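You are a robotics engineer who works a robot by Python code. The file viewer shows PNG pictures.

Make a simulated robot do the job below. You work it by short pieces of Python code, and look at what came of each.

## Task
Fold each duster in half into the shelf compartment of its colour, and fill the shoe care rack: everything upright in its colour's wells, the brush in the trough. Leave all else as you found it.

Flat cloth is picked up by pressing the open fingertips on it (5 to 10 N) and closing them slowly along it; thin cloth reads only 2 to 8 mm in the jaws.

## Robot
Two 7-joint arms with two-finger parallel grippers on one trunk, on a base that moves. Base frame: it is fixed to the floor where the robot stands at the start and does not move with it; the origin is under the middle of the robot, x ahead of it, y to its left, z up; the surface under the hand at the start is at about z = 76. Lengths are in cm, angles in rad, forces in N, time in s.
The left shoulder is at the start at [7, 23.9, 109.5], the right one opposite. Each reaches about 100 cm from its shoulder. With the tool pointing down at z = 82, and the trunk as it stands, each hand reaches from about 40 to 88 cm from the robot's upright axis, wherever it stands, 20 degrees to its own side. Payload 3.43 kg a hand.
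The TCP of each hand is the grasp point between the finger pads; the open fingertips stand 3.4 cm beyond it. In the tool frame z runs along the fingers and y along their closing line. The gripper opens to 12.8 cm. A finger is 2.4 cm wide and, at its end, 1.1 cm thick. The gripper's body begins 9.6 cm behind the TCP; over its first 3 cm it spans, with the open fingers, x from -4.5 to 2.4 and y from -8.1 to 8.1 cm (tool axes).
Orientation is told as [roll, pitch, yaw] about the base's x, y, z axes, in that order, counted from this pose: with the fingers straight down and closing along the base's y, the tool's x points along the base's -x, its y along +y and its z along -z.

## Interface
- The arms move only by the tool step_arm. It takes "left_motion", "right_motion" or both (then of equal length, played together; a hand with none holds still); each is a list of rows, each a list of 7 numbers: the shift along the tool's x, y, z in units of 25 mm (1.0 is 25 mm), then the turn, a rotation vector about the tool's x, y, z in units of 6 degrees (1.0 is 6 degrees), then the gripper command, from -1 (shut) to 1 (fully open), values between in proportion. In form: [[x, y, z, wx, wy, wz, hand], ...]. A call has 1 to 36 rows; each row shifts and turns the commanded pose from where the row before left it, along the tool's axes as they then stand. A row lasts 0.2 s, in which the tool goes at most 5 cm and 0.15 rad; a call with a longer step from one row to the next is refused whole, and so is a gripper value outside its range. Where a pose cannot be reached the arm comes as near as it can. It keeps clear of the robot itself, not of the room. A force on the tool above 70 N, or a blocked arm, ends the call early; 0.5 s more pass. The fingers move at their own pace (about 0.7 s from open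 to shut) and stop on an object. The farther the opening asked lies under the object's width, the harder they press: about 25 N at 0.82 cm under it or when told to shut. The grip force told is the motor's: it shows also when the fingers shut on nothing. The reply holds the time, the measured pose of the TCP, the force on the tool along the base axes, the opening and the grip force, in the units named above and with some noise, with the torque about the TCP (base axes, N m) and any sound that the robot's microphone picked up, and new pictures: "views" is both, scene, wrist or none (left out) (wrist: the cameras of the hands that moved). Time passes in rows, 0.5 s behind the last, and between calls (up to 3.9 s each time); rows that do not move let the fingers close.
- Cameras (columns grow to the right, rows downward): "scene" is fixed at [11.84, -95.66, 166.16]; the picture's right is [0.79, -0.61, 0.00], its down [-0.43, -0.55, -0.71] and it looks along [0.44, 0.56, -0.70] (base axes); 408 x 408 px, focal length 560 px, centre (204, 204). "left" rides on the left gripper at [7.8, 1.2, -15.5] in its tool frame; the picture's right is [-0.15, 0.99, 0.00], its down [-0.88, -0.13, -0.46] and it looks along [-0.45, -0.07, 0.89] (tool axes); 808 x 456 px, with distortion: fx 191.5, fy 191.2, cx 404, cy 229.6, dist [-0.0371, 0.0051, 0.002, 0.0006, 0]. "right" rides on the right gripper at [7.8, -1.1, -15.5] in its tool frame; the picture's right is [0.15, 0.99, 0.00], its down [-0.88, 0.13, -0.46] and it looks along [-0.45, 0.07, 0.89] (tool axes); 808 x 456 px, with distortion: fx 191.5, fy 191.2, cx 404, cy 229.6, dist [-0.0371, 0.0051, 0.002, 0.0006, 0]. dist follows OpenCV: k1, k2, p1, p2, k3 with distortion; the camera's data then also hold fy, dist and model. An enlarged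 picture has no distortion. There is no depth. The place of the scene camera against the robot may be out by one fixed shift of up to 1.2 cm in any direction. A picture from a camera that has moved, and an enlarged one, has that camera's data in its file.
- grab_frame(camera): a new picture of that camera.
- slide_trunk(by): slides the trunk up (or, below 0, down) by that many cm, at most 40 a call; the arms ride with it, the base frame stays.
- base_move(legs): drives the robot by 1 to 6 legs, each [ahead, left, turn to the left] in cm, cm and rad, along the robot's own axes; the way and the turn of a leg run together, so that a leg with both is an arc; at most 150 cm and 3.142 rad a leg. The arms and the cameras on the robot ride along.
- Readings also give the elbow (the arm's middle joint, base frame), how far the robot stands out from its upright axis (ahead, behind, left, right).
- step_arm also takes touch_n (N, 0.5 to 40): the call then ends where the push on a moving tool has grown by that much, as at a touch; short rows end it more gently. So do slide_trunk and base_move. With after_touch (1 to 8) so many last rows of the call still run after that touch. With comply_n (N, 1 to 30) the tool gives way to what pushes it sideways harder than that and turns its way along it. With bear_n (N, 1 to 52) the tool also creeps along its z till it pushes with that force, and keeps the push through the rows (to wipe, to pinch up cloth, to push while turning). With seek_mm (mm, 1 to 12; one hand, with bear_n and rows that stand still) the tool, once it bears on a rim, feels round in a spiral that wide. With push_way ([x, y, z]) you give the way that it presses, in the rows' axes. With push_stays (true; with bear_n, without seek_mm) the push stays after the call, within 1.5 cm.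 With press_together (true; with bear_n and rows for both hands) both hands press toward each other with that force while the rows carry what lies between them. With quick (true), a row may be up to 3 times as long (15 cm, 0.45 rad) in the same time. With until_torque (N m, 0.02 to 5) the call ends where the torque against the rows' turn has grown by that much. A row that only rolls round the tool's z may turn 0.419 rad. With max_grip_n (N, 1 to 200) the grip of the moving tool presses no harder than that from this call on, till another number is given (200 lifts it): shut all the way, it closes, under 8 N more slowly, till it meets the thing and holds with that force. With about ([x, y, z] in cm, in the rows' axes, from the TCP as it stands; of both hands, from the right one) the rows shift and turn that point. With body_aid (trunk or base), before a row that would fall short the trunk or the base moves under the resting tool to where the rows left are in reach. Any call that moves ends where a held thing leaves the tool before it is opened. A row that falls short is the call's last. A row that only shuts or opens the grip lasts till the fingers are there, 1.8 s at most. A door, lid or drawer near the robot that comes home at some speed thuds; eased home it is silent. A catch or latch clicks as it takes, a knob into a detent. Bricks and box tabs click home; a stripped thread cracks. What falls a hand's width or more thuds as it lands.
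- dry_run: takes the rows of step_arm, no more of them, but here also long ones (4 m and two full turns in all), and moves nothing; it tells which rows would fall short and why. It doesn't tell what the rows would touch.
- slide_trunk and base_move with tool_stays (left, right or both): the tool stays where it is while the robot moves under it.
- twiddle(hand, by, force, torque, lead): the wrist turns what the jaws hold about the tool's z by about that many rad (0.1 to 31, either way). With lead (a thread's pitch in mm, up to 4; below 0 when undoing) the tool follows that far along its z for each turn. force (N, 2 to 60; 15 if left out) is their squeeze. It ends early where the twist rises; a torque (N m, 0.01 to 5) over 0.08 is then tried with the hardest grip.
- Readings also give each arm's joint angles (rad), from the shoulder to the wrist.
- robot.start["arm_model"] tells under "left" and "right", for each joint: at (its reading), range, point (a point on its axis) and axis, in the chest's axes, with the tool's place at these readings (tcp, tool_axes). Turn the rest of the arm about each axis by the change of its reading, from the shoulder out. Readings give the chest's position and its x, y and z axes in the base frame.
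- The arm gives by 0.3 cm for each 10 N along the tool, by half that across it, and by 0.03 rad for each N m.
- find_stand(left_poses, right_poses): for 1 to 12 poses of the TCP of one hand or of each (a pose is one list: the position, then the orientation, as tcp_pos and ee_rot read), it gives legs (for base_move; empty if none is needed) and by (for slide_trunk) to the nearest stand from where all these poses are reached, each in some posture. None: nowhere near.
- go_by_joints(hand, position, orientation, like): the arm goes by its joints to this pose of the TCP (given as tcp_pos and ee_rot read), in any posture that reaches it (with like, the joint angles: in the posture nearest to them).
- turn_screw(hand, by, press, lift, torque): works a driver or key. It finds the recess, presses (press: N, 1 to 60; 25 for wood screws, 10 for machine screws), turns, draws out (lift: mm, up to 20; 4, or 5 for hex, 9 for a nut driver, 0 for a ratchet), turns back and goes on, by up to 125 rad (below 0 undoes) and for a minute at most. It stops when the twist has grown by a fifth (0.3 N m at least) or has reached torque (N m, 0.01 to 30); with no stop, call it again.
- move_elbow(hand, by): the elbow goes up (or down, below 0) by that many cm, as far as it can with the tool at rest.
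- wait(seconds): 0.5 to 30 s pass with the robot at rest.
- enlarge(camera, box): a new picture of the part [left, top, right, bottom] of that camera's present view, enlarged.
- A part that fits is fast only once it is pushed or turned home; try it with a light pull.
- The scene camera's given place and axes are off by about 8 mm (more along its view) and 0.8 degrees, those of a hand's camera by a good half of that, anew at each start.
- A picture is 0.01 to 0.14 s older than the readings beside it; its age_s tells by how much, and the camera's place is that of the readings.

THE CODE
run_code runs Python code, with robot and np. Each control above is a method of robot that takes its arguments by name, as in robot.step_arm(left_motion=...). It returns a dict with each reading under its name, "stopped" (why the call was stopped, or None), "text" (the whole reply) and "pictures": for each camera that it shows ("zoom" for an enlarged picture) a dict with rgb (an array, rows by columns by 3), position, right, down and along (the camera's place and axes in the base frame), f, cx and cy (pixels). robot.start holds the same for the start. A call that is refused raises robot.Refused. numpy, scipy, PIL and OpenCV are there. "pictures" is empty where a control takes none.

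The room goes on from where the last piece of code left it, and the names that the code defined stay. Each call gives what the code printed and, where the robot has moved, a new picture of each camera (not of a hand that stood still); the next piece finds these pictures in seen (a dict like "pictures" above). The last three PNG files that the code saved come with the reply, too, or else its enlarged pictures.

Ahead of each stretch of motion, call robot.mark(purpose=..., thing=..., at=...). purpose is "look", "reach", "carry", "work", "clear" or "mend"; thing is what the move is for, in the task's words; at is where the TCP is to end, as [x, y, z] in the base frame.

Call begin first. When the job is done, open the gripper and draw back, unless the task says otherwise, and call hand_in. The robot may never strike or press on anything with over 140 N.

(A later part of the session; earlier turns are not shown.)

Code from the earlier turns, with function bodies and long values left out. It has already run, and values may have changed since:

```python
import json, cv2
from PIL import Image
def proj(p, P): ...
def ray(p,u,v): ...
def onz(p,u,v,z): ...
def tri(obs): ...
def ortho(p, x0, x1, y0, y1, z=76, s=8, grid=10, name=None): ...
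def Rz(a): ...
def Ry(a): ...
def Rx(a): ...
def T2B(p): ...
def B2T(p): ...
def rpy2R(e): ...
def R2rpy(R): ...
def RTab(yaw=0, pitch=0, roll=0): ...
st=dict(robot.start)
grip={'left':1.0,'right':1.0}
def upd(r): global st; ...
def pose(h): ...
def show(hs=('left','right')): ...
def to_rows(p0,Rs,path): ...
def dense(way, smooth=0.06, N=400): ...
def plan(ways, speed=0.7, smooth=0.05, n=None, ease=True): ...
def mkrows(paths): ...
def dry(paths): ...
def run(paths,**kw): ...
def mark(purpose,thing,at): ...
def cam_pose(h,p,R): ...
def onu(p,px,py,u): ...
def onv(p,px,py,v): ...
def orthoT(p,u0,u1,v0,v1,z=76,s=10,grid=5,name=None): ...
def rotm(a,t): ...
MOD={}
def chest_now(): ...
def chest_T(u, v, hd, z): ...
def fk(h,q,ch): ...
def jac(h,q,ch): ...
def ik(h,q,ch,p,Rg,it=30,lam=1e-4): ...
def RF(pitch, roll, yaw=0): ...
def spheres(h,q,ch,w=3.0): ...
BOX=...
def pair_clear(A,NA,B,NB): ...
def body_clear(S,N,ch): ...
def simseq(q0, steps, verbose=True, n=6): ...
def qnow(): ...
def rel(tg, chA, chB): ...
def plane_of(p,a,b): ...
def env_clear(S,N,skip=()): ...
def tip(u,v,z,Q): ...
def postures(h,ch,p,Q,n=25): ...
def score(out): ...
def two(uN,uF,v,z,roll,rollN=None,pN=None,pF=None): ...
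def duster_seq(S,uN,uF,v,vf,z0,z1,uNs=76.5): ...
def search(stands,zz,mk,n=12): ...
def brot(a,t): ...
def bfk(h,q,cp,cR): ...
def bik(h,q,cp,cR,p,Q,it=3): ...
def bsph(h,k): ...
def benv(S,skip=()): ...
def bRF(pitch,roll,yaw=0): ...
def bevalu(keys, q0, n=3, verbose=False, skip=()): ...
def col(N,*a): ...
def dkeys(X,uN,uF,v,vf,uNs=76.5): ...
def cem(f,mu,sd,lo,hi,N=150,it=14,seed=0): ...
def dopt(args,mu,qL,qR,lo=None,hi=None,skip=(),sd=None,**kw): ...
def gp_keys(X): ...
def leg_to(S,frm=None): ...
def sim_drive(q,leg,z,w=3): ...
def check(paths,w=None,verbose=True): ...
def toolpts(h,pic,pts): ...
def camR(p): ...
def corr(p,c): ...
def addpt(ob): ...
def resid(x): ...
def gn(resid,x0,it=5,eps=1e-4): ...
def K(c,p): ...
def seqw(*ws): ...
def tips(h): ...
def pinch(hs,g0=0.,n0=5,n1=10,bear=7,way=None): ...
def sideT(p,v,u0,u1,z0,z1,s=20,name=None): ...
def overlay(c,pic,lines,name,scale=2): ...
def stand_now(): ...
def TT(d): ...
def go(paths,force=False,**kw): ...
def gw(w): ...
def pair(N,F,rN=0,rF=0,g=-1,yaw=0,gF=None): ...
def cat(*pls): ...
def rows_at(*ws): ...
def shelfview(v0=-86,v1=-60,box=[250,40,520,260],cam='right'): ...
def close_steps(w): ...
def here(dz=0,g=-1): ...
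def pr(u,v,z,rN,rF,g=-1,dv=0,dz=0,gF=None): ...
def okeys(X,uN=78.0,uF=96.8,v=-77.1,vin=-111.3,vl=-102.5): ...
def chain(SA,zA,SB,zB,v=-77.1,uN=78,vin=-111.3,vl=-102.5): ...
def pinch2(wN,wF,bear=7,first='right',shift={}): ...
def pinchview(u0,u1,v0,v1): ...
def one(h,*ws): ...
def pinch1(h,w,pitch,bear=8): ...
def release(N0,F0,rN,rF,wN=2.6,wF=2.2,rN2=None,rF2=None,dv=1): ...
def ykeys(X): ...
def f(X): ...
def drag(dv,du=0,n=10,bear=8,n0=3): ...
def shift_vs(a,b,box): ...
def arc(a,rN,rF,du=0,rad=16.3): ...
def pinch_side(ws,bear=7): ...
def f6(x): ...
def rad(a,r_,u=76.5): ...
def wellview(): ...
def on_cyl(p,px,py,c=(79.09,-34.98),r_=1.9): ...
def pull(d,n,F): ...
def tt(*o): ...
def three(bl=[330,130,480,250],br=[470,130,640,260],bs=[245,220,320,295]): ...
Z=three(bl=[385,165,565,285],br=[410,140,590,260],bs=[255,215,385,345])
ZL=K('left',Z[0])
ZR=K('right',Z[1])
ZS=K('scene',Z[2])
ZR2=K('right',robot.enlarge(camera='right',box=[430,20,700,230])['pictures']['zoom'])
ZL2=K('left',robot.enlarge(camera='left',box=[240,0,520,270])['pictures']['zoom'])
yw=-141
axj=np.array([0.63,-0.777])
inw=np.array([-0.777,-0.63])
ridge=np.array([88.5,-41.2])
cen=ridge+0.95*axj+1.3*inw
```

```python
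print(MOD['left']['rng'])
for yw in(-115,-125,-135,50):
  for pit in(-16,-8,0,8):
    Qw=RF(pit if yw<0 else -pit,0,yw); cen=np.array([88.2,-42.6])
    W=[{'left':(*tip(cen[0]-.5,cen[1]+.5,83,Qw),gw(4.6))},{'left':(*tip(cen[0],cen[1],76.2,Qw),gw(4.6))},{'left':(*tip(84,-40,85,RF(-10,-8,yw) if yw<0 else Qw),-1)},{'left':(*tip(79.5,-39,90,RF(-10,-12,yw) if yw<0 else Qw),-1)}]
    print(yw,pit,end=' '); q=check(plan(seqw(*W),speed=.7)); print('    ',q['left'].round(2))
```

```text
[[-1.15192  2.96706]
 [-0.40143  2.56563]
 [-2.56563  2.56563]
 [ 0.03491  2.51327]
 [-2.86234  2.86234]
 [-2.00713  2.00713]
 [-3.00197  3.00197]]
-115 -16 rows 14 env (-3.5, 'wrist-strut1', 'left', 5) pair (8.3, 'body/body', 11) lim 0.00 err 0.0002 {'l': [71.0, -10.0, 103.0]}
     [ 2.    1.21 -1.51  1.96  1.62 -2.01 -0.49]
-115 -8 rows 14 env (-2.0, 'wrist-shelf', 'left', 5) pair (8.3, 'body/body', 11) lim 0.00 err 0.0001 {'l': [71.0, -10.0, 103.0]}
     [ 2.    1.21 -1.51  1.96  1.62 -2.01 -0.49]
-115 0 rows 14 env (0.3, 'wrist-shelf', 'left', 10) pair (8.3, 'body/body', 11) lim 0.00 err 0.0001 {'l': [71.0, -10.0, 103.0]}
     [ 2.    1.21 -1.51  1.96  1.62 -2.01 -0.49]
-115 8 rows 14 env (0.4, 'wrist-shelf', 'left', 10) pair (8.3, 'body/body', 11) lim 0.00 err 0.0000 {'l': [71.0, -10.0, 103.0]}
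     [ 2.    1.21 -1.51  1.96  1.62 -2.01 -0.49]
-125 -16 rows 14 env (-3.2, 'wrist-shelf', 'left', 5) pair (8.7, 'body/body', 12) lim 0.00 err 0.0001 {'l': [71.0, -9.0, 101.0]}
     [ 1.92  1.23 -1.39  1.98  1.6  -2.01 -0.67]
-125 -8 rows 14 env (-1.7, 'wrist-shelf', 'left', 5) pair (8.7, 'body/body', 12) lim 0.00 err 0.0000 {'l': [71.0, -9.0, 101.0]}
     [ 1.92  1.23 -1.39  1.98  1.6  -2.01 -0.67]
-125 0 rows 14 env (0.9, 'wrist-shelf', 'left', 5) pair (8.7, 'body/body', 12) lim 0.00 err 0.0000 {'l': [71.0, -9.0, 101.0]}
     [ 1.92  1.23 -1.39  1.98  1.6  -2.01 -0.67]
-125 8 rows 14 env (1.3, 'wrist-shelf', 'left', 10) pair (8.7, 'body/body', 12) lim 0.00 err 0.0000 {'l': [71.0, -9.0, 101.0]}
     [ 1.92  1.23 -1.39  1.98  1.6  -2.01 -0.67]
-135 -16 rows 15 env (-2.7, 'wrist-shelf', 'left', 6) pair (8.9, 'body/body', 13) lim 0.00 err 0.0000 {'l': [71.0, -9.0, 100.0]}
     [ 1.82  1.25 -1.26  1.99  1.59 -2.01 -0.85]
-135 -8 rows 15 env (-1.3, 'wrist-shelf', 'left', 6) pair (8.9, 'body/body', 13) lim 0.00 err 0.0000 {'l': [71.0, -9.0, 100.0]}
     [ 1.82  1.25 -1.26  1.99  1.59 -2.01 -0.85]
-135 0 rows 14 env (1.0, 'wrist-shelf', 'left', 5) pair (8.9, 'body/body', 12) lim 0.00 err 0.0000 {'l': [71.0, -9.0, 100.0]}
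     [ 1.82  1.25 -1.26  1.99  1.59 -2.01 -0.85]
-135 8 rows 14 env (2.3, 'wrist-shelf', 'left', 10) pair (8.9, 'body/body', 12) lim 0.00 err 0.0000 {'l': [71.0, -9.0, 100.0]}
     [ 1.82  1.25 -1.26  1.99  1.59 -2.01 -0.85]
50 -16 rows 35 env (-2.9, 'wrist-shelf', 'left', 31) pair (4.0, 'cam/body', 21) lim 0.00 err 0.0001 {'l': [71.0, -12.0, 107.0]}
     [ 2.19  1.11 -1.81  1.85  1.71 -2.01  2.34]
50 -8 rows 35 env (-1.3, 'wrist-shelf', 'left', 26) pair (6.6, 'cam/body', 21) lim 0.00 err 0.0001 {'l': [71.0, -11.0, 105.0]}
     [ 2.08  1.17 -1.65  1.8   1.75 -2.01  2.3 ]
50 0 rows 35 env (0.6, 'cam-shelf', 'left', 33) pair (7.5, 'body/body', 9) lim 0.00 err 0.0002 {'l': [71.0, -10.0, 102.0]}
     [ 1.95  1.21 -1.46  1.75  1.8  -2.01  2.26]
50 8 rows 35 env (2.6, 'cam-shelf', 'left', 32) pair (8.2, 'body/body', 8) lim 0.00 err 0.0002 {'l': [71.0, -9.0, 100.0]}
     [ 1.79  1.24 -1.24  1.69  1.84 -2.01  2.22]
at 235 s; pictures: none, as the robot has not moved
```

```python
print(stand_now())
Sn=stand_now(); cur={h:pose(h) for h in('left','right')}
for dz in(6,10,14):
    ch0=chest_now(); ch1=(ch0[0]+[0,0,dz],ch0[1]); yw=-128; Qw=RF(5,0,yw); Qr_=RF(39,-12)
    print('dz',dz)
    simseq(qnow(),[('start',ch0,None),('up',ch1,cur),('over',ch1,{'left':tip(87.5,-42,83,Qw),'right':tip(73.3,-50.6,79,Qr_)}),('pinch',ch1,{'left':tip(88.2,-42.6,76.2,Qw)}),('p1',ch1,{'left':tip(84,-40,85,RF(0,-12,yw))}),('p2',ch1,{'left':tip(79.5,-39,91,RF(-3,-22,yw))}),('p3',ch1,{'left':tip(74,-42,95,RF(-3,-30,yw))}),('holdR',ch1,{'right':tip(70,-39.6,77.3,RF(35,0,-17))})],verbose=1)
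```

```text
(np.float64(8.601786181867391), np.float64(-37.49596344250185), np.float64(-45.34772300963752))
dz 6
start    env (10.0, 'l:upper-rack') pair (11.7, 'body/body') body 14 lim 0.18 err 0.000
up       env (10.1, 'r:wrist-shelf') pair (11.7, 'body/body') body 14 lim 0.21 err 0.000
over     env (2.5, 'l:wrist-shelf') pair (11.9, 'body/body') body 14 lim 0.17 err 0.000
pinch    env (2.5, 'l:wrist-shelf') pair (15.7, 'body/finger') body 14 lim 0.19 err 0.000
p1       env (4.2, 'l:wrist-strut1') pair (13.6, 'body/body') body 14 lim 0.21 err 0.000
p2       env (6.1, 'l:body-shelf') pair (12.1, 'finger/body') body 14 lim 0.21 err 0.000
p3       env (4.2, 'l:body-shelf') pair (8.4, 'finger/body') body 14 lim 0.17 err 0.000
holdR    env (2.5, 'r:body-rack') pair (5.2, 'body/wrist') body 10 lim 0.00 err 0.398
dz 10
start    env (10.0, 'l:upper-rack') pair (11.7, 'body/body') body 14 lim 0.18 err 0.000
up       env (10.1, 'r:wrist-shelf') pair (11.7, 'body/body') body 14 lim 0.22 err 0.000
over     env (2.5, 'l:wrist-shelf') pair (11.9, 'body/body') body 13 lim 0.21 err 0.000
pinch    env (2.5, 'l:wrist-shelf') pair (15.7, 'body/finger') body 13 lim 0.21 err 0.000
p1       env (4.2, 'l:wrist-strut1') pair (13.6, 'body/body') body 13 lim 0.21 err 0.000
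p2       env (6.1, 'l:body-shelf') pair (12.1, 'finger/body') body 13 lim 0.21 err 0.000
p3       env (4.2, 'l:body-shelf') pair (8.4, 'finger/body') body 13 lim 0.12 err 0.000
holdR    env (2.1, 'r:body-rack') pair (4.8, 'body/wrist') body 10 lim 0.00 err 0.435
dz 14
start    env (10.0, 'l:upper-rack') pair (11.7, 'body/body') body 14 lim 0.18 err 0.000
up       env (10.1, 'r:wrist-shelf') pair (11.7, 'body/body') body 14 lim 0.22 err 0.000
over     env (2.5, 'l:wrist-shelf') pair (11.9, 'body/body') body 13 lim 0.21 err 0.000
pinch    env (2.5, 'l:wrist-shelf') pair (15.7, 'body/finger') body 13 lim 0.21 err 0.000
p1       env (4.2, 'l:wrist-strut1') pair (13.6, 'body/body') body 13 lim 0.21 err 0.000
p2       env (6.1, 'l:body-shelf') pair (12.1, 'finger/body') body 13 lim 0.21 err 0.000
p3       env (4.2, 'l:body-shelf') pair (8.4, 'finger/body') body 13 lim 0.08 err 0.000
holdR    env (1.5, 'r:body-rack') pair (5.3, 'body/wrist') body 8 lim 0.00 err 0.369
at 235 s; pictures: none, as the robot has not moved
```

```python
yw=-128; Qw=RF(5,0,yw); Qr_=RF(39,-12); cen=np.array([88.25,-42.6])
mark('mend','yellow duster',tip(cen[0],cen[1],76.2,Qw)[0])
upd(robot.slide_trunk(by=6,tool_stays='both')); show()
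W=[{'left':(*tip(79,-36,84,RF(7,0,-114)),gw(3.6)),'right':(*tip(73.8,-51.7,82,Qr_),-1)},
   {'left':(*tip(cen[0]-.5,cen[1]+.7,82.5,Qw),gw(4.4)),'right':(*tip(73.5,-51,80,Qr_),-1)},
   {'left':(*tip(cen[0],cen[1],78.8,Qw),gw(4.4)),'right':(*tip(73.3,-50.6,79,Qr_),-1)}]
go(plan(seqw(*W),speed=.5))
Z=three(bl=[310,140,510,270],br=[410,140,590,260],bs=[255,215,385,345])
```

```text
t 236.9 stopped: None base [1.95, -38.42, -0.966] chest z 101.29
  left T [ 74.39 -33.3   85.78] rpy [ 1.000e-01 -7.800e+00 -1.069e+02] F [ 0.8  0.5 -0.9] w 2.99 gf 0.0 elb [ 65.   1. 102.] q [ 1.39  1.54 -1.14  2.09  1.75 -1.66 -0.5 ]
  right T [ 72.1  -52.75  85.79] rpy [ 15.8 -38.2  -9.8] F [ 0.2 -0.2 -0.4] w 0.22 gf 24.1 elb [ 34. -81. 101.] q [ 1.54 -0.18 -1.47  1.53  1.08 -1.12  1.08]
rows 11 env (2.6, 'wrist-shelf', 'left', 8) pair (11.8, 'body/body', 0) lim 0.19 err 0.0001 {'l': [72.0, -13.0, 99.0], 'r': [34.0, -80.0, 98.0]}
t 240.4 stopped: None base [1.95, -38.42, -0.966] chest z 101.32
  left T [ 88.33 -42.3   82.04] rpy [   0.3   -4.8 -128. ] F [1.  0.7 1.1] w 4.3 gf 0.1 elb [ 72. -12. 100.] q [ 1.44  1.18 -1.25  1.53  1.58 -1.72 -1.1 ]
  right T [ 71.18 -51.07  81.78] rpy [ 15.2 -37.9  -9.5] F [-0.4  0.5 -0.2] w 0.22 gf 23.7 elb [ 34. -81.  98.] q [ 1.49 -0.2  -1.52  1.57  1.   -1.11  1.14]
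  tips {'l': [88.17, -42.54, 78.65], 'r': [73.31, -50.52, 79.19]}
at 240 s; pictures: scene, right, left, a.png, b.png, c.png
```

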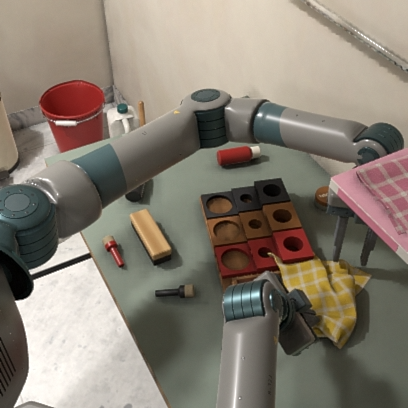

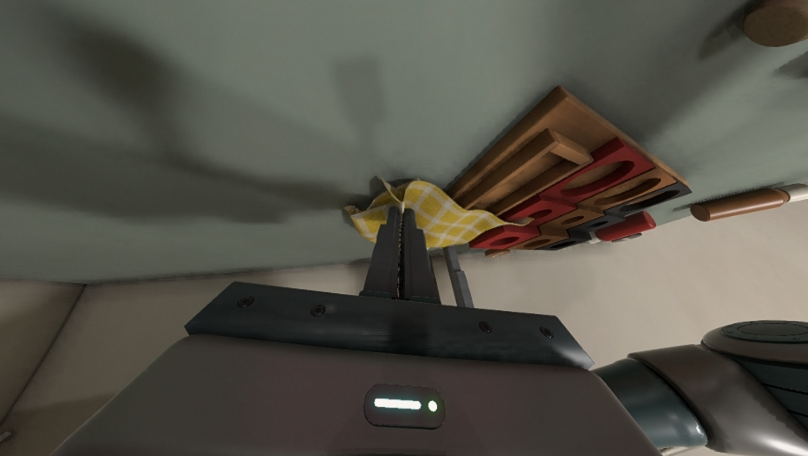

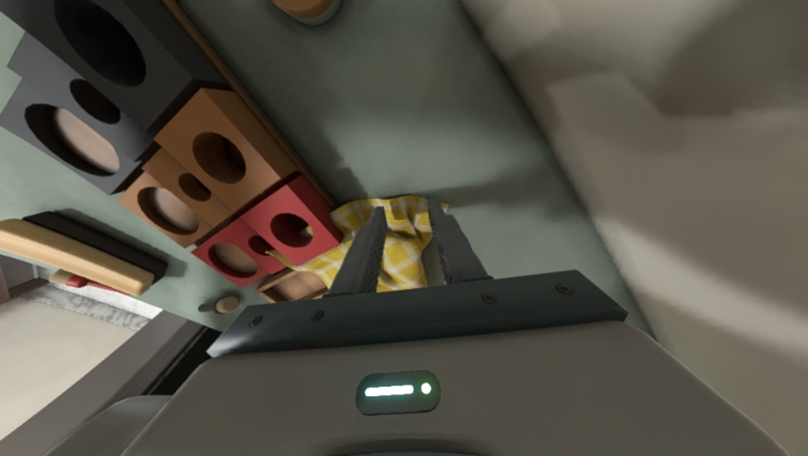

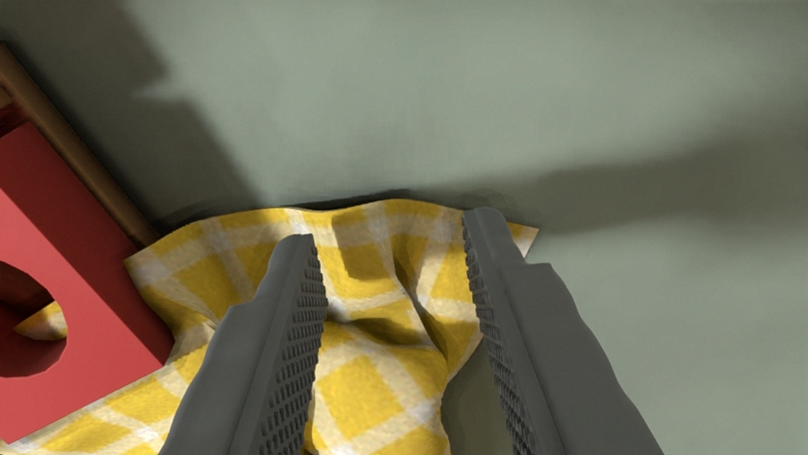

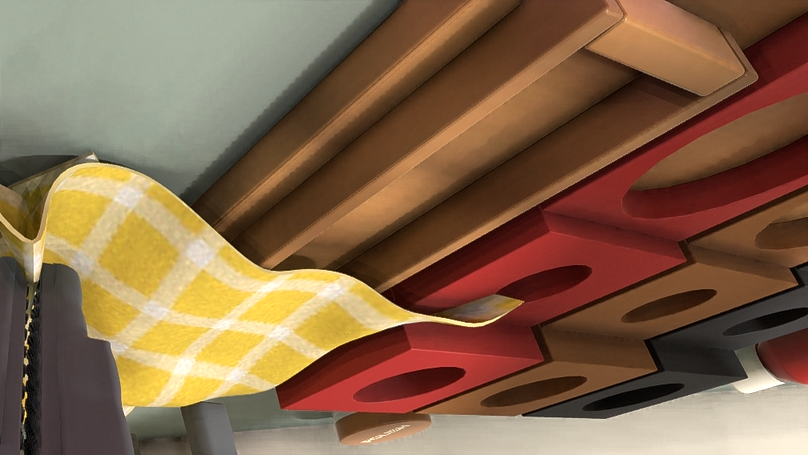

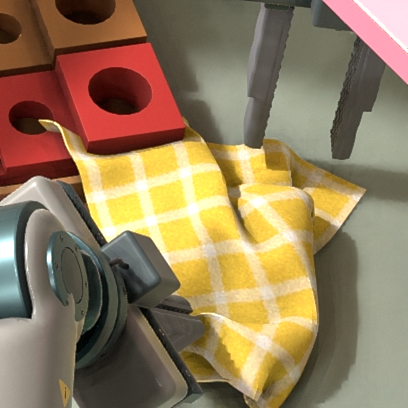

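```python
def footprints(pic,c,yaw,w,z=76.2,name='a.png',gain=1.3,extra=()):
    im=np.clip(pic['rgb']*gain,0,255).astype(np.uint8).copy()
    ay=Rz(np.radians(yaw))[:2,:2]@[0,1.]; ax_=Rz(np.radians(yaw))[:2,:2]@[1.,0]
    for s in(-1,1):
        P=[np.r_[np.array(c)+s*ay*(w/2+a)+ax_*b,z] for a,b in((0,-1),(1.1,-1),(1.1,1),(0,1))]
        uv=np.array([proj(pic,T2B(p)) for p in P]).reshape(-1,2); cv2.polylines(im,[uv.round().astype(np.int32)],True,(0,255,255),1)
    for p in extra: uv=np.array(proj(pic,T2B(p))).ravel(); cv2.circle(im,tuple(int(round(x)) for x in uv[:2]),3,(255,0,255),1)
    Image.fromarray(im).save(name)
footprints(K('left',Z[0]),(88.25,-42.6),-128,4.4); footprints(K('scene',Z[2]),(88.25,-42.6),-128,4.4,name='b.png',gain=1)
```

```text
at 240 s; pictures: a.png, b.png
```

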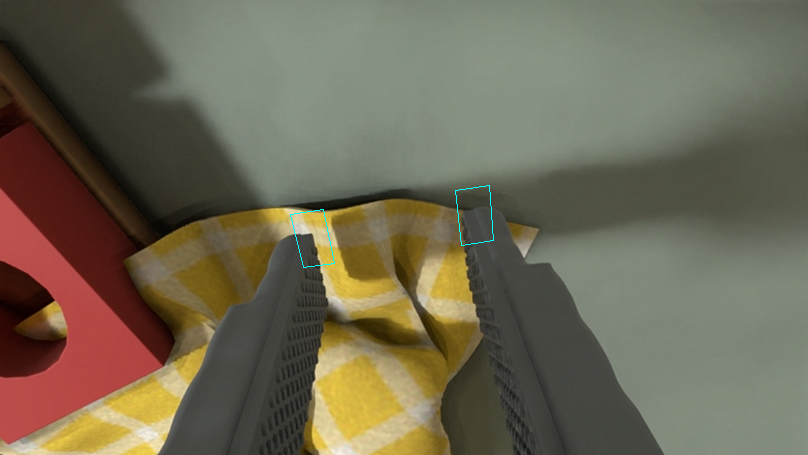

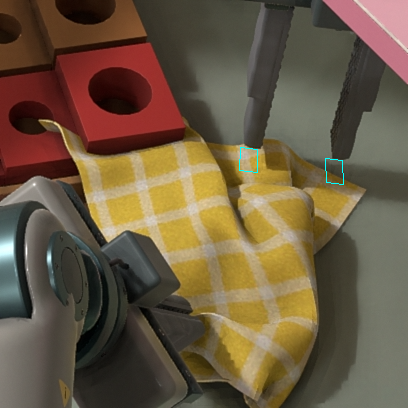

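```python
go(plan(one('left',(*tip(88.2,-42.9,76.7,Qw),gw(4.4))),speed=.35))
G=[4.4]*3+close_steps(4.4)+[0]; rows=[];pw=4.4
for x in G:
    rows.append([0,-float(pw-x)*.38/2.5,0,0,0,0,float(max(-1,gw(x)))]); pw=x
p_=np.radians(5)
r=upd(robot.step_arm(left_motion=rows,bear_n=6,push_way=[float(np.sin(p_)),0,float(np.cos(p_))])); grip['left']=-1.; show(); print(tips('left'))
h1=(pose('left')[0]+[0,0,.35],pose('left')[1],-1)
go({'left':[h1]*3})
Z=three(bl=[310,140,510,270],br=[410,140,590,260],bs=[255,215,385,345])
```

```text
rows 4 env (3.0, 'wrist-strut1', 'left', 0) pair (16.4, 'body/body', 0) lim 0.30 err 0.0001 {'l': [72.0, -12.0, 99.0]}
t 241.7 stopped: None base [1.95, -38.42, -0.966] chest z 101.32
  left T [ 88.33 -42.65  80.16] rpy [  -0.3   -5.  -127.8] F [-0.1  1.4  0.5] w 4.3 gf 0.1 elb [ 72. -12.  99.] q [ 1.41  1.18 -1.26  1.52  1.58 -1.69 -1.1 ]
  tips {'l': [88.13, -42.87, 76.77]}
t 244.4 stopped: None base [1.96, -38.42, -0.966] chest z 101.33
  left T [ 87.08 -41.87  79.66] rpy [   0.2   -5.1 -127.8] F [ 4.1 -1.4  5.3] w 0.24 gf 24.6 elb [ 71. -11.  99.] q [ 1.38  1.21 -1.25  1.58  1.58 -1.67 -1.08]
  right T [ 71.14 -51.19  81.72] rpy [ 15.2 -37.9  -9.5] F [-0.2 -0.2 -1.1] w 0.22 gf 23.8 elb [ 34. -81.  98.] q [ 1.49 -0.2  -1.52  1.57  1.   -1.11  1.14]
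[ 86.90722692 -42.11916673  76.27347205]
rows 3 env (4.4, 'wrist-strut1', 'left', 0) pair (15.6, 'body/body', 0) lim 0.33 err 0.0000 {'l': [72.0, -11.0, 99.0]}
t 245.1 stopped: None base [1.95, -38.41, -0.966] chest z 101.32
  left T [ 87.07 -41.54  79.72] rpy [-1.000e-01 -5.200e+00 -1.278e+02] F [0.4 1.1 0.7] w 0.28 gf 25.5 elb [ 71. -11.  99.] q [ 1.38  1.22 -1.25  1.58  1.58 -1.67 -1.07]
  tips {'l': [86.87, -41.78, 76.33]}
at 245 s; pictures: scene, left, a.png, b.png, c.png
```

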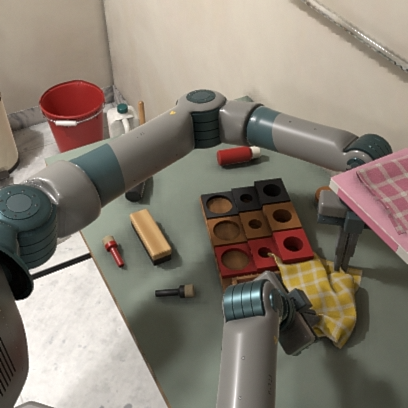

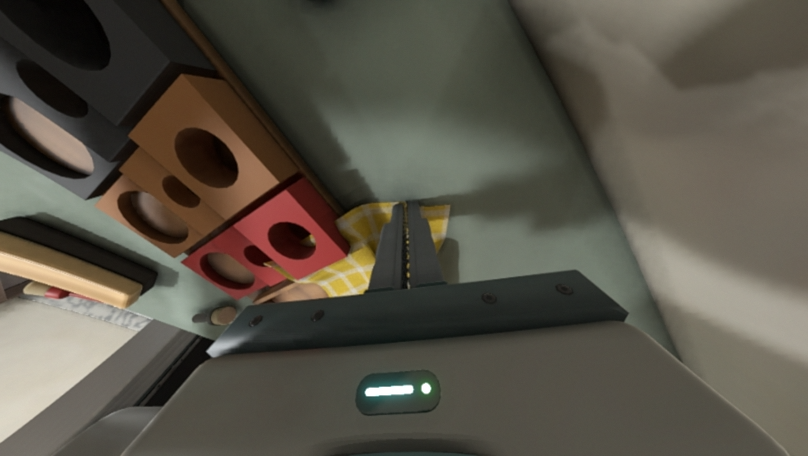

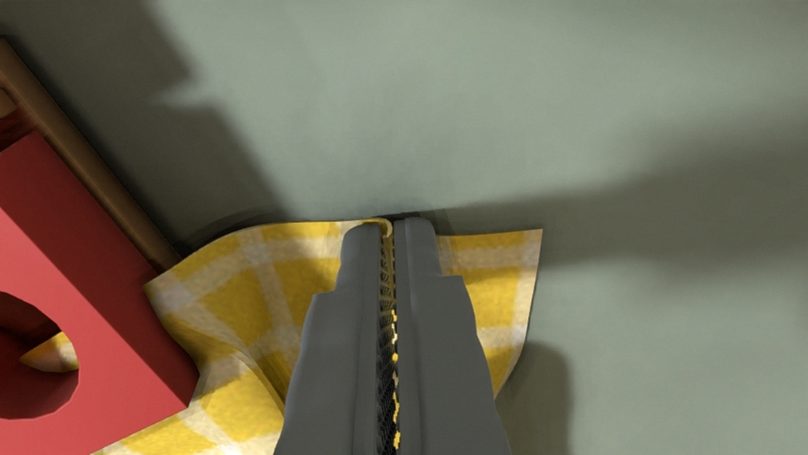

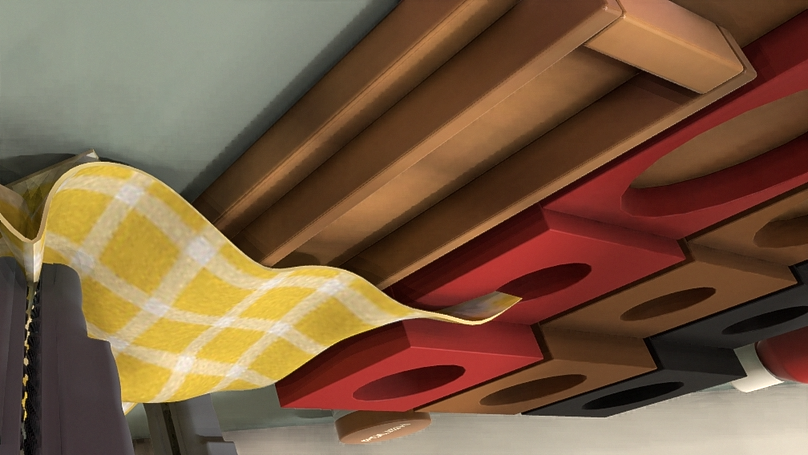

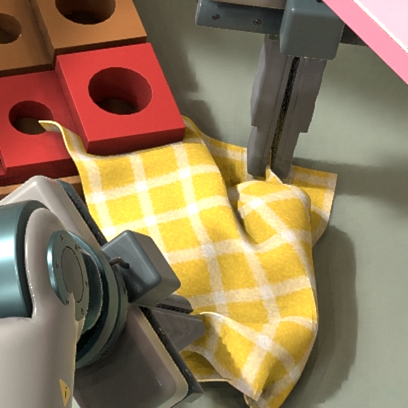

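```python
mark('mend','yellow duster',tip(82,-39,86.3,RF(2,-12,yw))[0])
W=[(*tip(86.3,-41,80.5,RF(4,-3,yw)),-1),(*tip(84.5,-40,84.3,RF(3,-8,yw)),-1),(*tip(81.8,-39,86.5,RF(2,-12,yw)),-1)]
go(plan(one('left',*W),speed=.25),touch_n=3)
Z=three(bl=[310,140,510,270],br=[410,140,590,260],bs=[245,195,375,325])
```

```text
rows 13 env (4.5, 'wrist-shelf', 'left', 3) pair (13.5, 'body/body', 12) lim 0.29 err 0.0002 {'l': [69.0, -4.0, 102.0]}
t 250.8 stopped: None base [1.95, -38.42, -0.966] chest z 101.32
  left T [ 81.36 -38.62  89.8 ] rpy [  11.7   -2.2 -128.6] F [ 0.1 -1.  -0.3] w 0.28 gf 25.0 elb [ 68.  -5. 102.] q [ 1.48  1.38 -1.13  1.95  1.58 -1.72 -0.89]
  tips {'l': [81.82, -39.15, 86.47]}
at 251 s; pictures: scene, left, a.png, b.png, c.png
```

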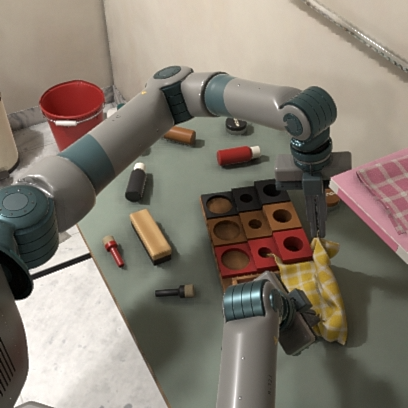

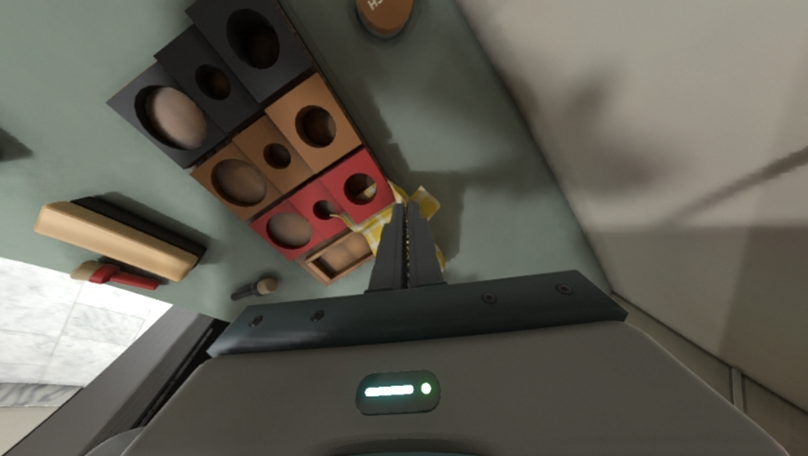

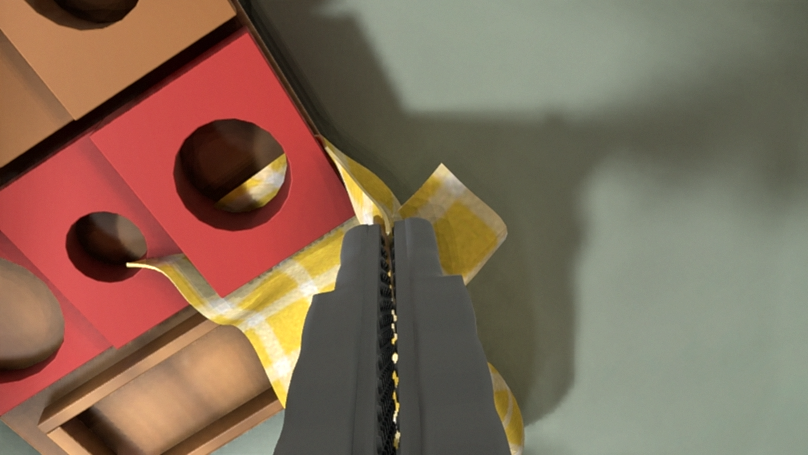

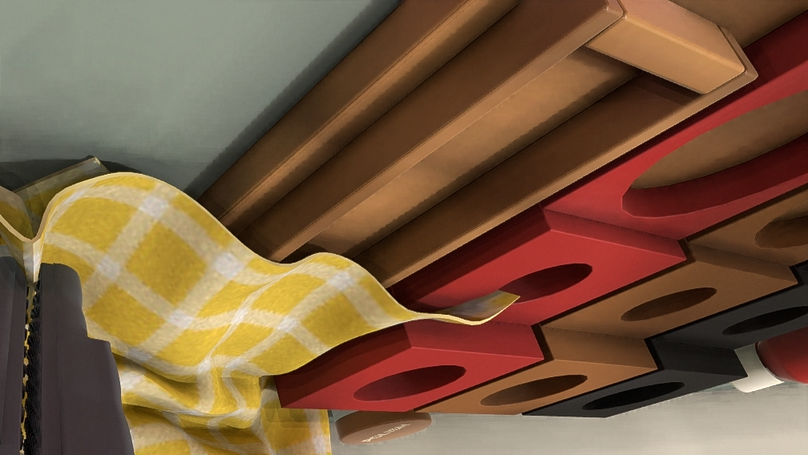

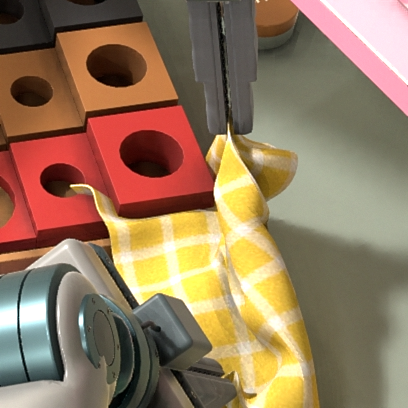

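```python
Zp=Z
go(plan(one('left',(*tip(81.8,-39.3,89,RF(2,-14,yw)),-1)),n=12,ease=False),touch_n=2)
Z=three(bl=[310,140,510,270],br=[410,140,590,260],bs=[245,195,375,325])
```

```text
rows 12 env (6.2, 'body-shelf', 'left', 10) pair (13.6, 'body/body', 0) lim 0.25 err 0.0000 {'l': [69.0, -5.0, 102.0]}
t 252.8 stopped: stopped in row 7 (left hand): the force on the tool changed by as much as was asked; the commanded pose now lies on the row's line, as far along as the tool got base [1.95, -38.42, -0.966] chest z 101.33
  left T [ 81.21 -38.57  90.61] rpy [  12.6   -2.1 -128.7] F [ 0.7 -0.3 -1.1] w 0.28 gf 25.0 elb [ 68.  -4. 102.] q [ 1.5   1.38 -1.12  1.95  1.58 -1.74 -0.89]
  tips {'l': [81.71, -39.13, 87.29]}
at 253 s; pictures: scene, left, a.png, b.png, c.png
```

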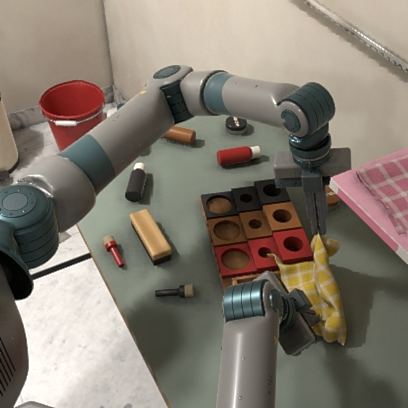

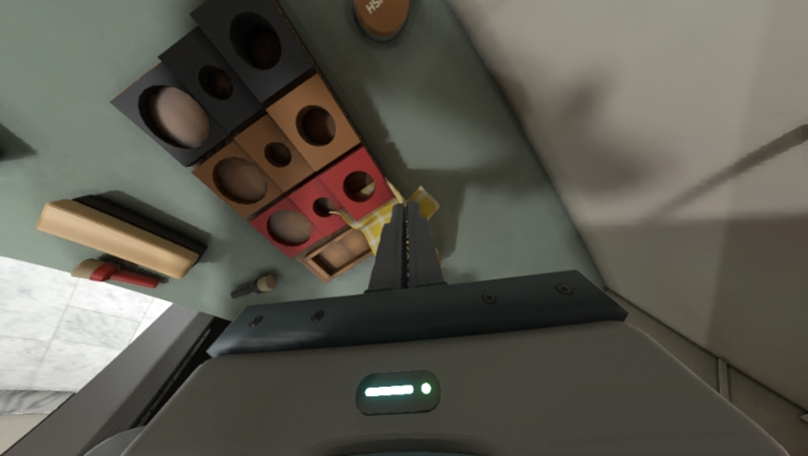

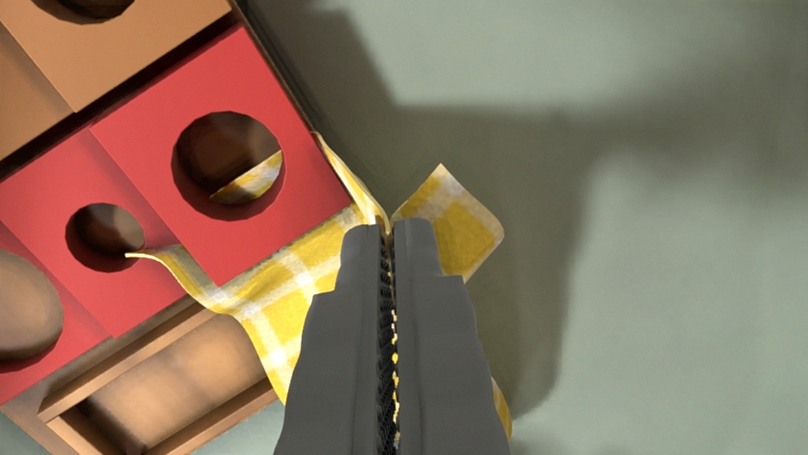

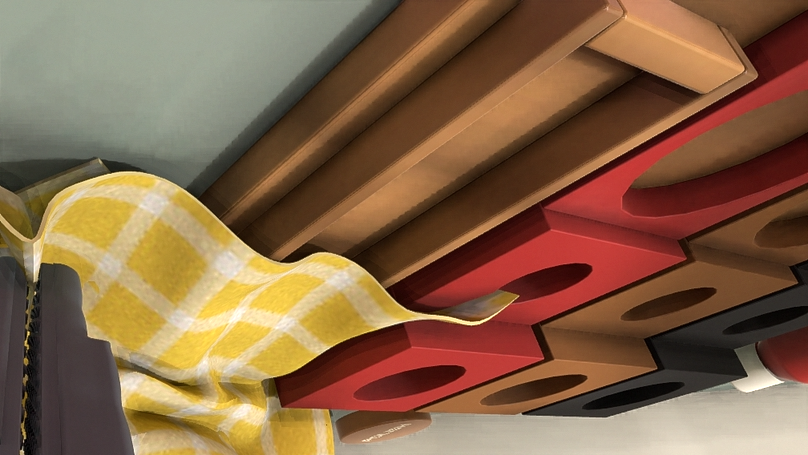

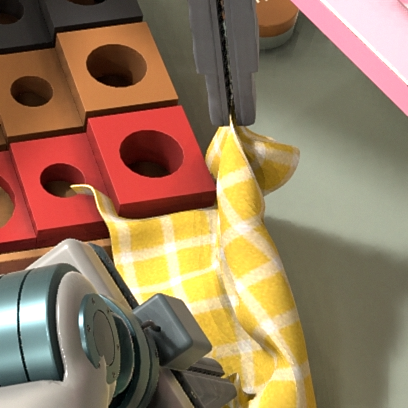

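```python
ZL=K('left',Z[0]); ZS=K('scene',Z[2]); print(tt((ZL,316,131),(ZS,206,157)))
for pit,rl,ya in((39,-12,0),(39,-22,0),(35,-25,0),(30,-25,0),(30,-20,15),(39,-15,15)):
    Qh=RF(pit,rl,ya); print(pit,rl,ya,end=' ')
    q=check(plan(one('right',(*tip(72.5,-47,82,Qh),-1),(*tip(71,-41,82,Qh),-1),(*tip(71,-39.8,77.5,Qh),-1)),speed=.5)); print('   ',q['right'].round(2))
```

```text
(array([ 82.79, -36.51,  79.99]), array([0.01, 0.01]))
39 -12 0 rows 9 env (4.6, 'body-rack', 'right', 8) pair (9.7, 'body/body', 5) lim 0.04 err 0.0001 {'r': [37.0, -74.0, 97.0]}
    [ 1.47 -0.37 -1.57  1.58  0.89 -1.18  1.34]
39 -22 0 rows 9 env (4.2, 'body-rack', 'right', 8) pair (10.4, 'body/body', 5) lim 0.11 err 0.0002 {'r': [36.0, -76.0, 94.0]}
    [ 1.39 -0.3  -1.53  1.61  0.89 -1.08  1.34]
35 -25 0 rows 10 env (4.4, 'body-rack', 'right', 9) pair (10.0, 'body/body', 6) lim 0.11 err 0.0001 {'r': [36.0, -76.0, 94.0]}
    [ 1.39 -0.29 -1.5   1.56  1.01 -1.05  1.26]
30 -25 0 rows 11 env (5.0, 'body-rack', 'right', 10) pair (9.1, 'body/body', 7) lim 0.09 err 0.0001 {'r': [36.0, -76.0, 95.0]}
    [ 1.41 -0.31 -1.49  1.49  1.16 -1.06  1.15]
30 -20 15 rows 12 env (5.6, 'body-rack', 'right', 11) pair (9.8, 'body/body', 8) lim 0.08 err 0.0001 {'r': [37.0, -75.0, 97.0]}
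    [ 1.45 -0.32 -1.49  1.38  1.36 -1.05  0.75]
39 -15 15 rows 10 env (4.6, 'body-rack', 'right', 9) pair (11.4, 'body/body', 6) lim 0.11 err 0.0001 {'r': [36.0, -77.0, 96.0]}
    [ 1.44 -0.29 -1.54  1.55  1.08 -0.99  0.96]
at 253 s; pictures: none, as the robot has not moved
```

```python
Qh=RF(38,-18,6)
mark('mend','shoe care rack',tip(70.6,-39.6,77.9,Qh)[0])
go(plan(one('right',(*tip(71.5,-48.5,81.8,RF(39,-14,2)),-1),(*tip(70.2,-40.5,82,Qh),-1),(*tip(70.6,-39.6,78.9,Qh),-1)),speed=.45))
Z=three(bl=[290,140,490,290],br=[310,130,510,260],bs=[225,195,365,335])
```

```text
rows 9 env (5.9, 'body-rack', 'right', 8) pair (10.9, 'body/body', 6) lim 0.10 err 0.0001 {'r': [36.0, -76.0, 96.0]}
t 255.0 stopped: None base [1.95, -38.42, -0.966] chest z 101.11
  right T [ 68.47 -40.55  81.46] rpy [ 22.4 -36.   -7.5] F [ 0.  -0.1  0.2] w 0.22 gf 23.5 elb [ 36. -76.  96.] q [ 1.44 -0.3  -1.51  1.6   1.   -1.09  1.19]
  tips {'r': [70.47, -39.5, 78.92]}
at 255 s; pictures: scene, right, a.png, b.png, c.png
```

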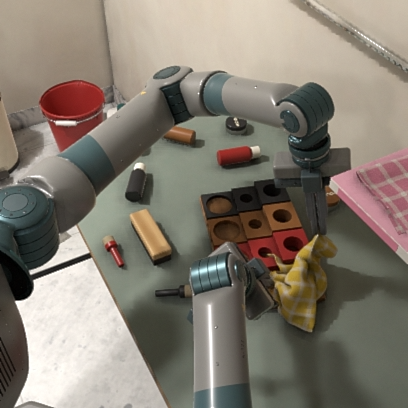

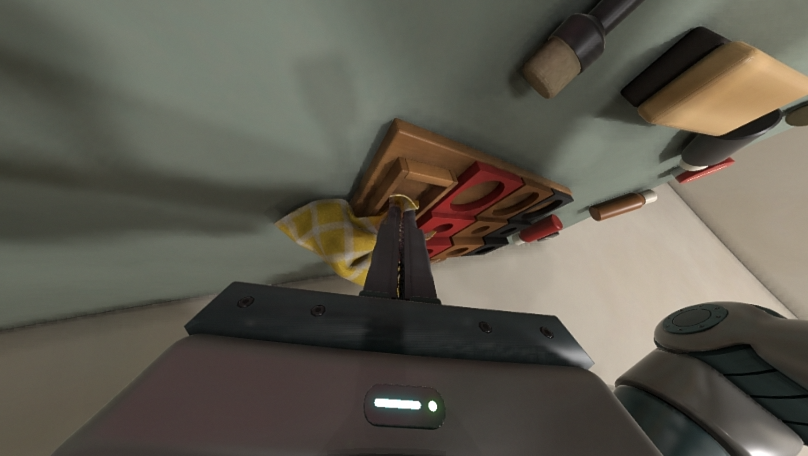

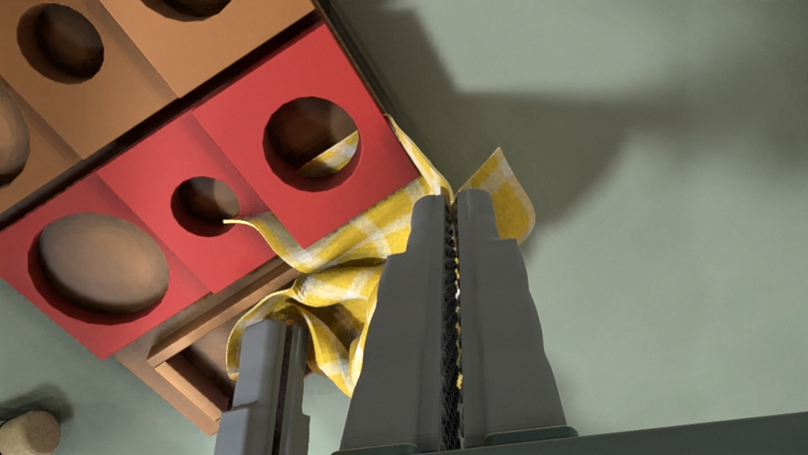

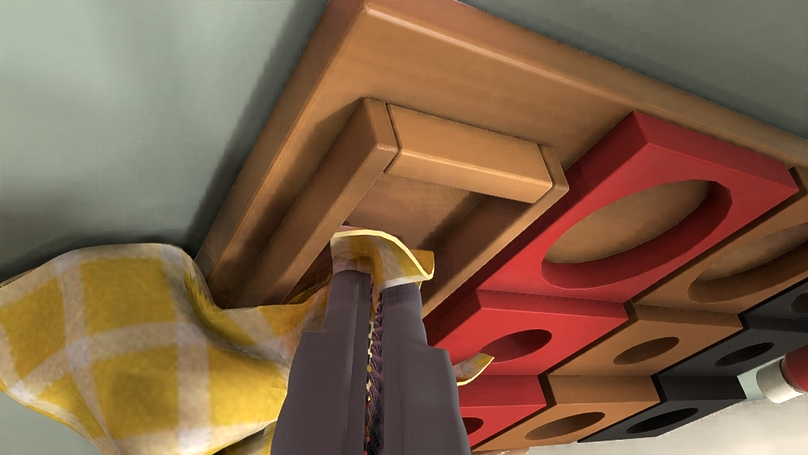

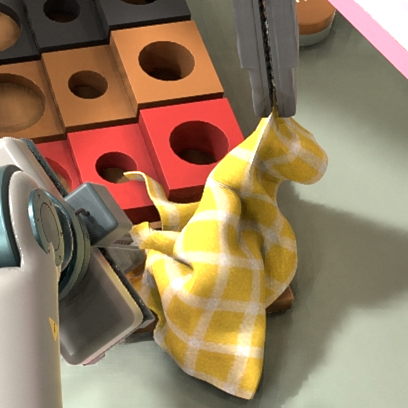

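```python
go(plan(one('right',(*tip(70.6,-39.6,77.9,Qh),-1)),n=3,ease=False),touch_n=4)
way=(pose('right')[1].T@np.array([0,0,-1.])).tolist()
r=upd(robot.step_arm(right_motion=[[0,0,0,0,0,0,-1.]]*7,bear_n=28,push_way=way,push_stays=True)); show(('right',)); print(tips('right').round(2))
def pullL(d,n,F):
    d=np.array(d,float); way=(pose('left')[1].T@T2B(d/np.linalg.norm(d))).tolist()
    r=upd(robot.step_arm(left_motion=[[0,0,0,0,0,0,-1.]]*n,bear_n=F,push_way=way)); show(); print(tips('left').round(2),tips('right').round(2),st.get('left_mean force')); return r
mark('mend','yellow duster',tip(81.5,-39.5,90,RF(2,-14,yw))[0])
pullL([-.1,-.15,1],6,8)
Z=three(bl=[290,140,490,290],br=[310,130,510,260],bs=[225,195,365,335])
```

```text
rows 3 env (4.9, 'body-rack', 'right', 2) pair (11.5, 'body/body', 0) lim 0.10 err 0.0000 {'r': [36.0, -76.0, 96.0]}
t 256.1 stopped: stopped in row 3 (right hand): the force on the tool changed by as much as was asked; the commanded pose now lies on the row's line, as far along as the tool got base [1.96, -38.42, -0.966] chest z 101.1
  right T [ 68.45 -40.65  81.23] rpy [ 22.4 -36.   -7.5] F [-0.2 -1.1  1.9] w 0.22 gf 24.2 elb [ 36. -76.  96.] q [ 1.44 -0.3  -1.51  1.6   1.   -1.09  1.19]
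  tips {'r': [70.45, -39.61, 78.69]}
t 257.7 stopped: None base [1.95, -38.42, -0.966] chest z 100.99
  right T [ 68.48 -40.7   81.06] rpy [ 22.8 -37.2  -7.7] F [ 0.8 -0.3 29.4] w 0.22 gf 24.0 elb [ 36. -77.  95.] q [ 1.43 -0.3  -1.52  1.61  0.96 -1.08  1.2 ]
[ 70.53 -39.65  78.56]
t 259.1 stopped: None base [1.95, -38.42, -0.966] chest z 100.99
  left T [ 81.21 -38.61  90.86] rpy [  12.8   -1.9 -128.6] F [ 0.2  1.  -7.8] w 0.28 gf 25.1 elb [ 68.  -4. 102.] q [ 1.5   1.38 -1.11  1.95  1.58 -1.74 -0.89]
  right T [ 68.49 -40.7   81.07] rpy [ 22.8 -37.2  -7.7] F [-0.3 -0.7 28.2] w 0.22 gf 23.8 elb [ 36. -76.  95.] q [ 1.43 -0.3  -1.52  1.61  0.96 -1.08  1.2 ]
[ 81.73 -39.17  87.55] [ 70.54 -39.64  78.57] [0.09, 0.63, -5.96]
at 259 s; pictures: scene, right, a.png, b.png, c.png
```

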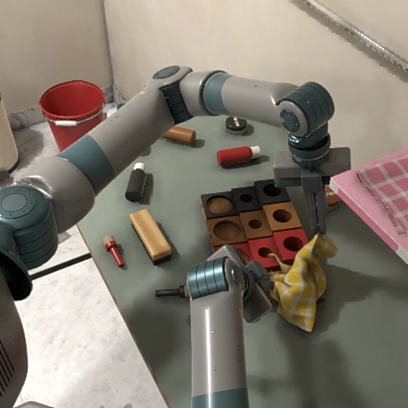

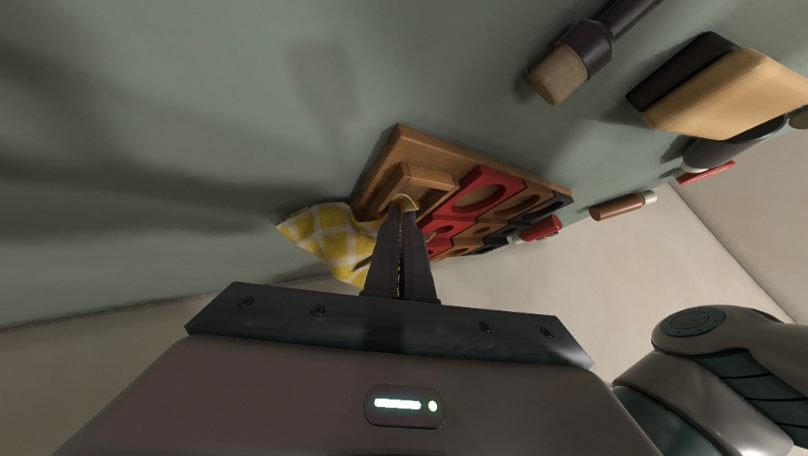

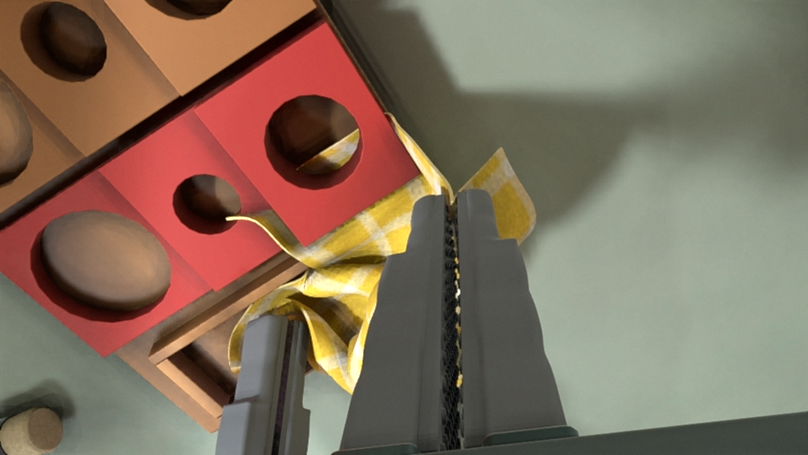

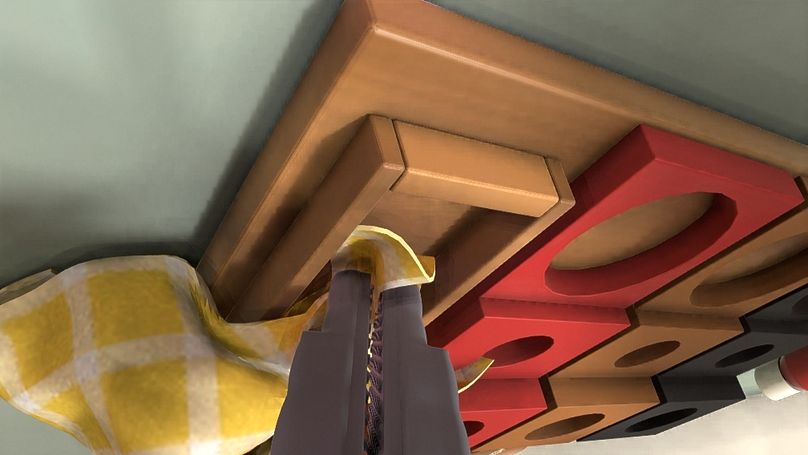

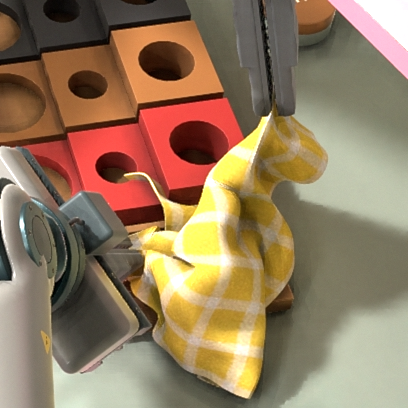

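```python
r=upd(robot.step_arm(right_motion=[[0,0,0,0,0,0,-1.]]*4,bear_n=42,push_way=way,push_stays=True)); print(tips('right').round(2))
pullL([-.1,-.15,1],9,16)
Z=three(bl=[290,140,490,290],br=[310,130,510,260],bs=[225,195,365,335])
```

```text
[ 70.53 -39.65  78.54]
t 262.2 stopped: None base [1.96, -38.42, -0.966] chest z 101.09
  left T [ 81.12 -38.82  91.07] rpy [  12.8   -1.9 -128.5] F [ -0.2   2.5 -16.2] w 0.28 gf 24.4 elb [ 68.  -5. 101.] q [ 1.5   1.37 -1.11  1.95  1.58 -1.74 -0.88]
  right T [ 68.46 -40.73  81.01] rpy [ 23.1 -37.8  -7.9] F [-2.3 -0.8 41.6] w 0.22 gf 24.2 elb [ 36. -76.  95.] q [ 1.42 -0.3  -1.52  1.61  0.95 -1.07  1.2 ]
[ 81.64 -39.38  87.76] [ 70.55 -39.67  78.54] [0.61, 2.01, -14.91]
at 262 s; pictures: scene, a.png, b.png, c.png
```

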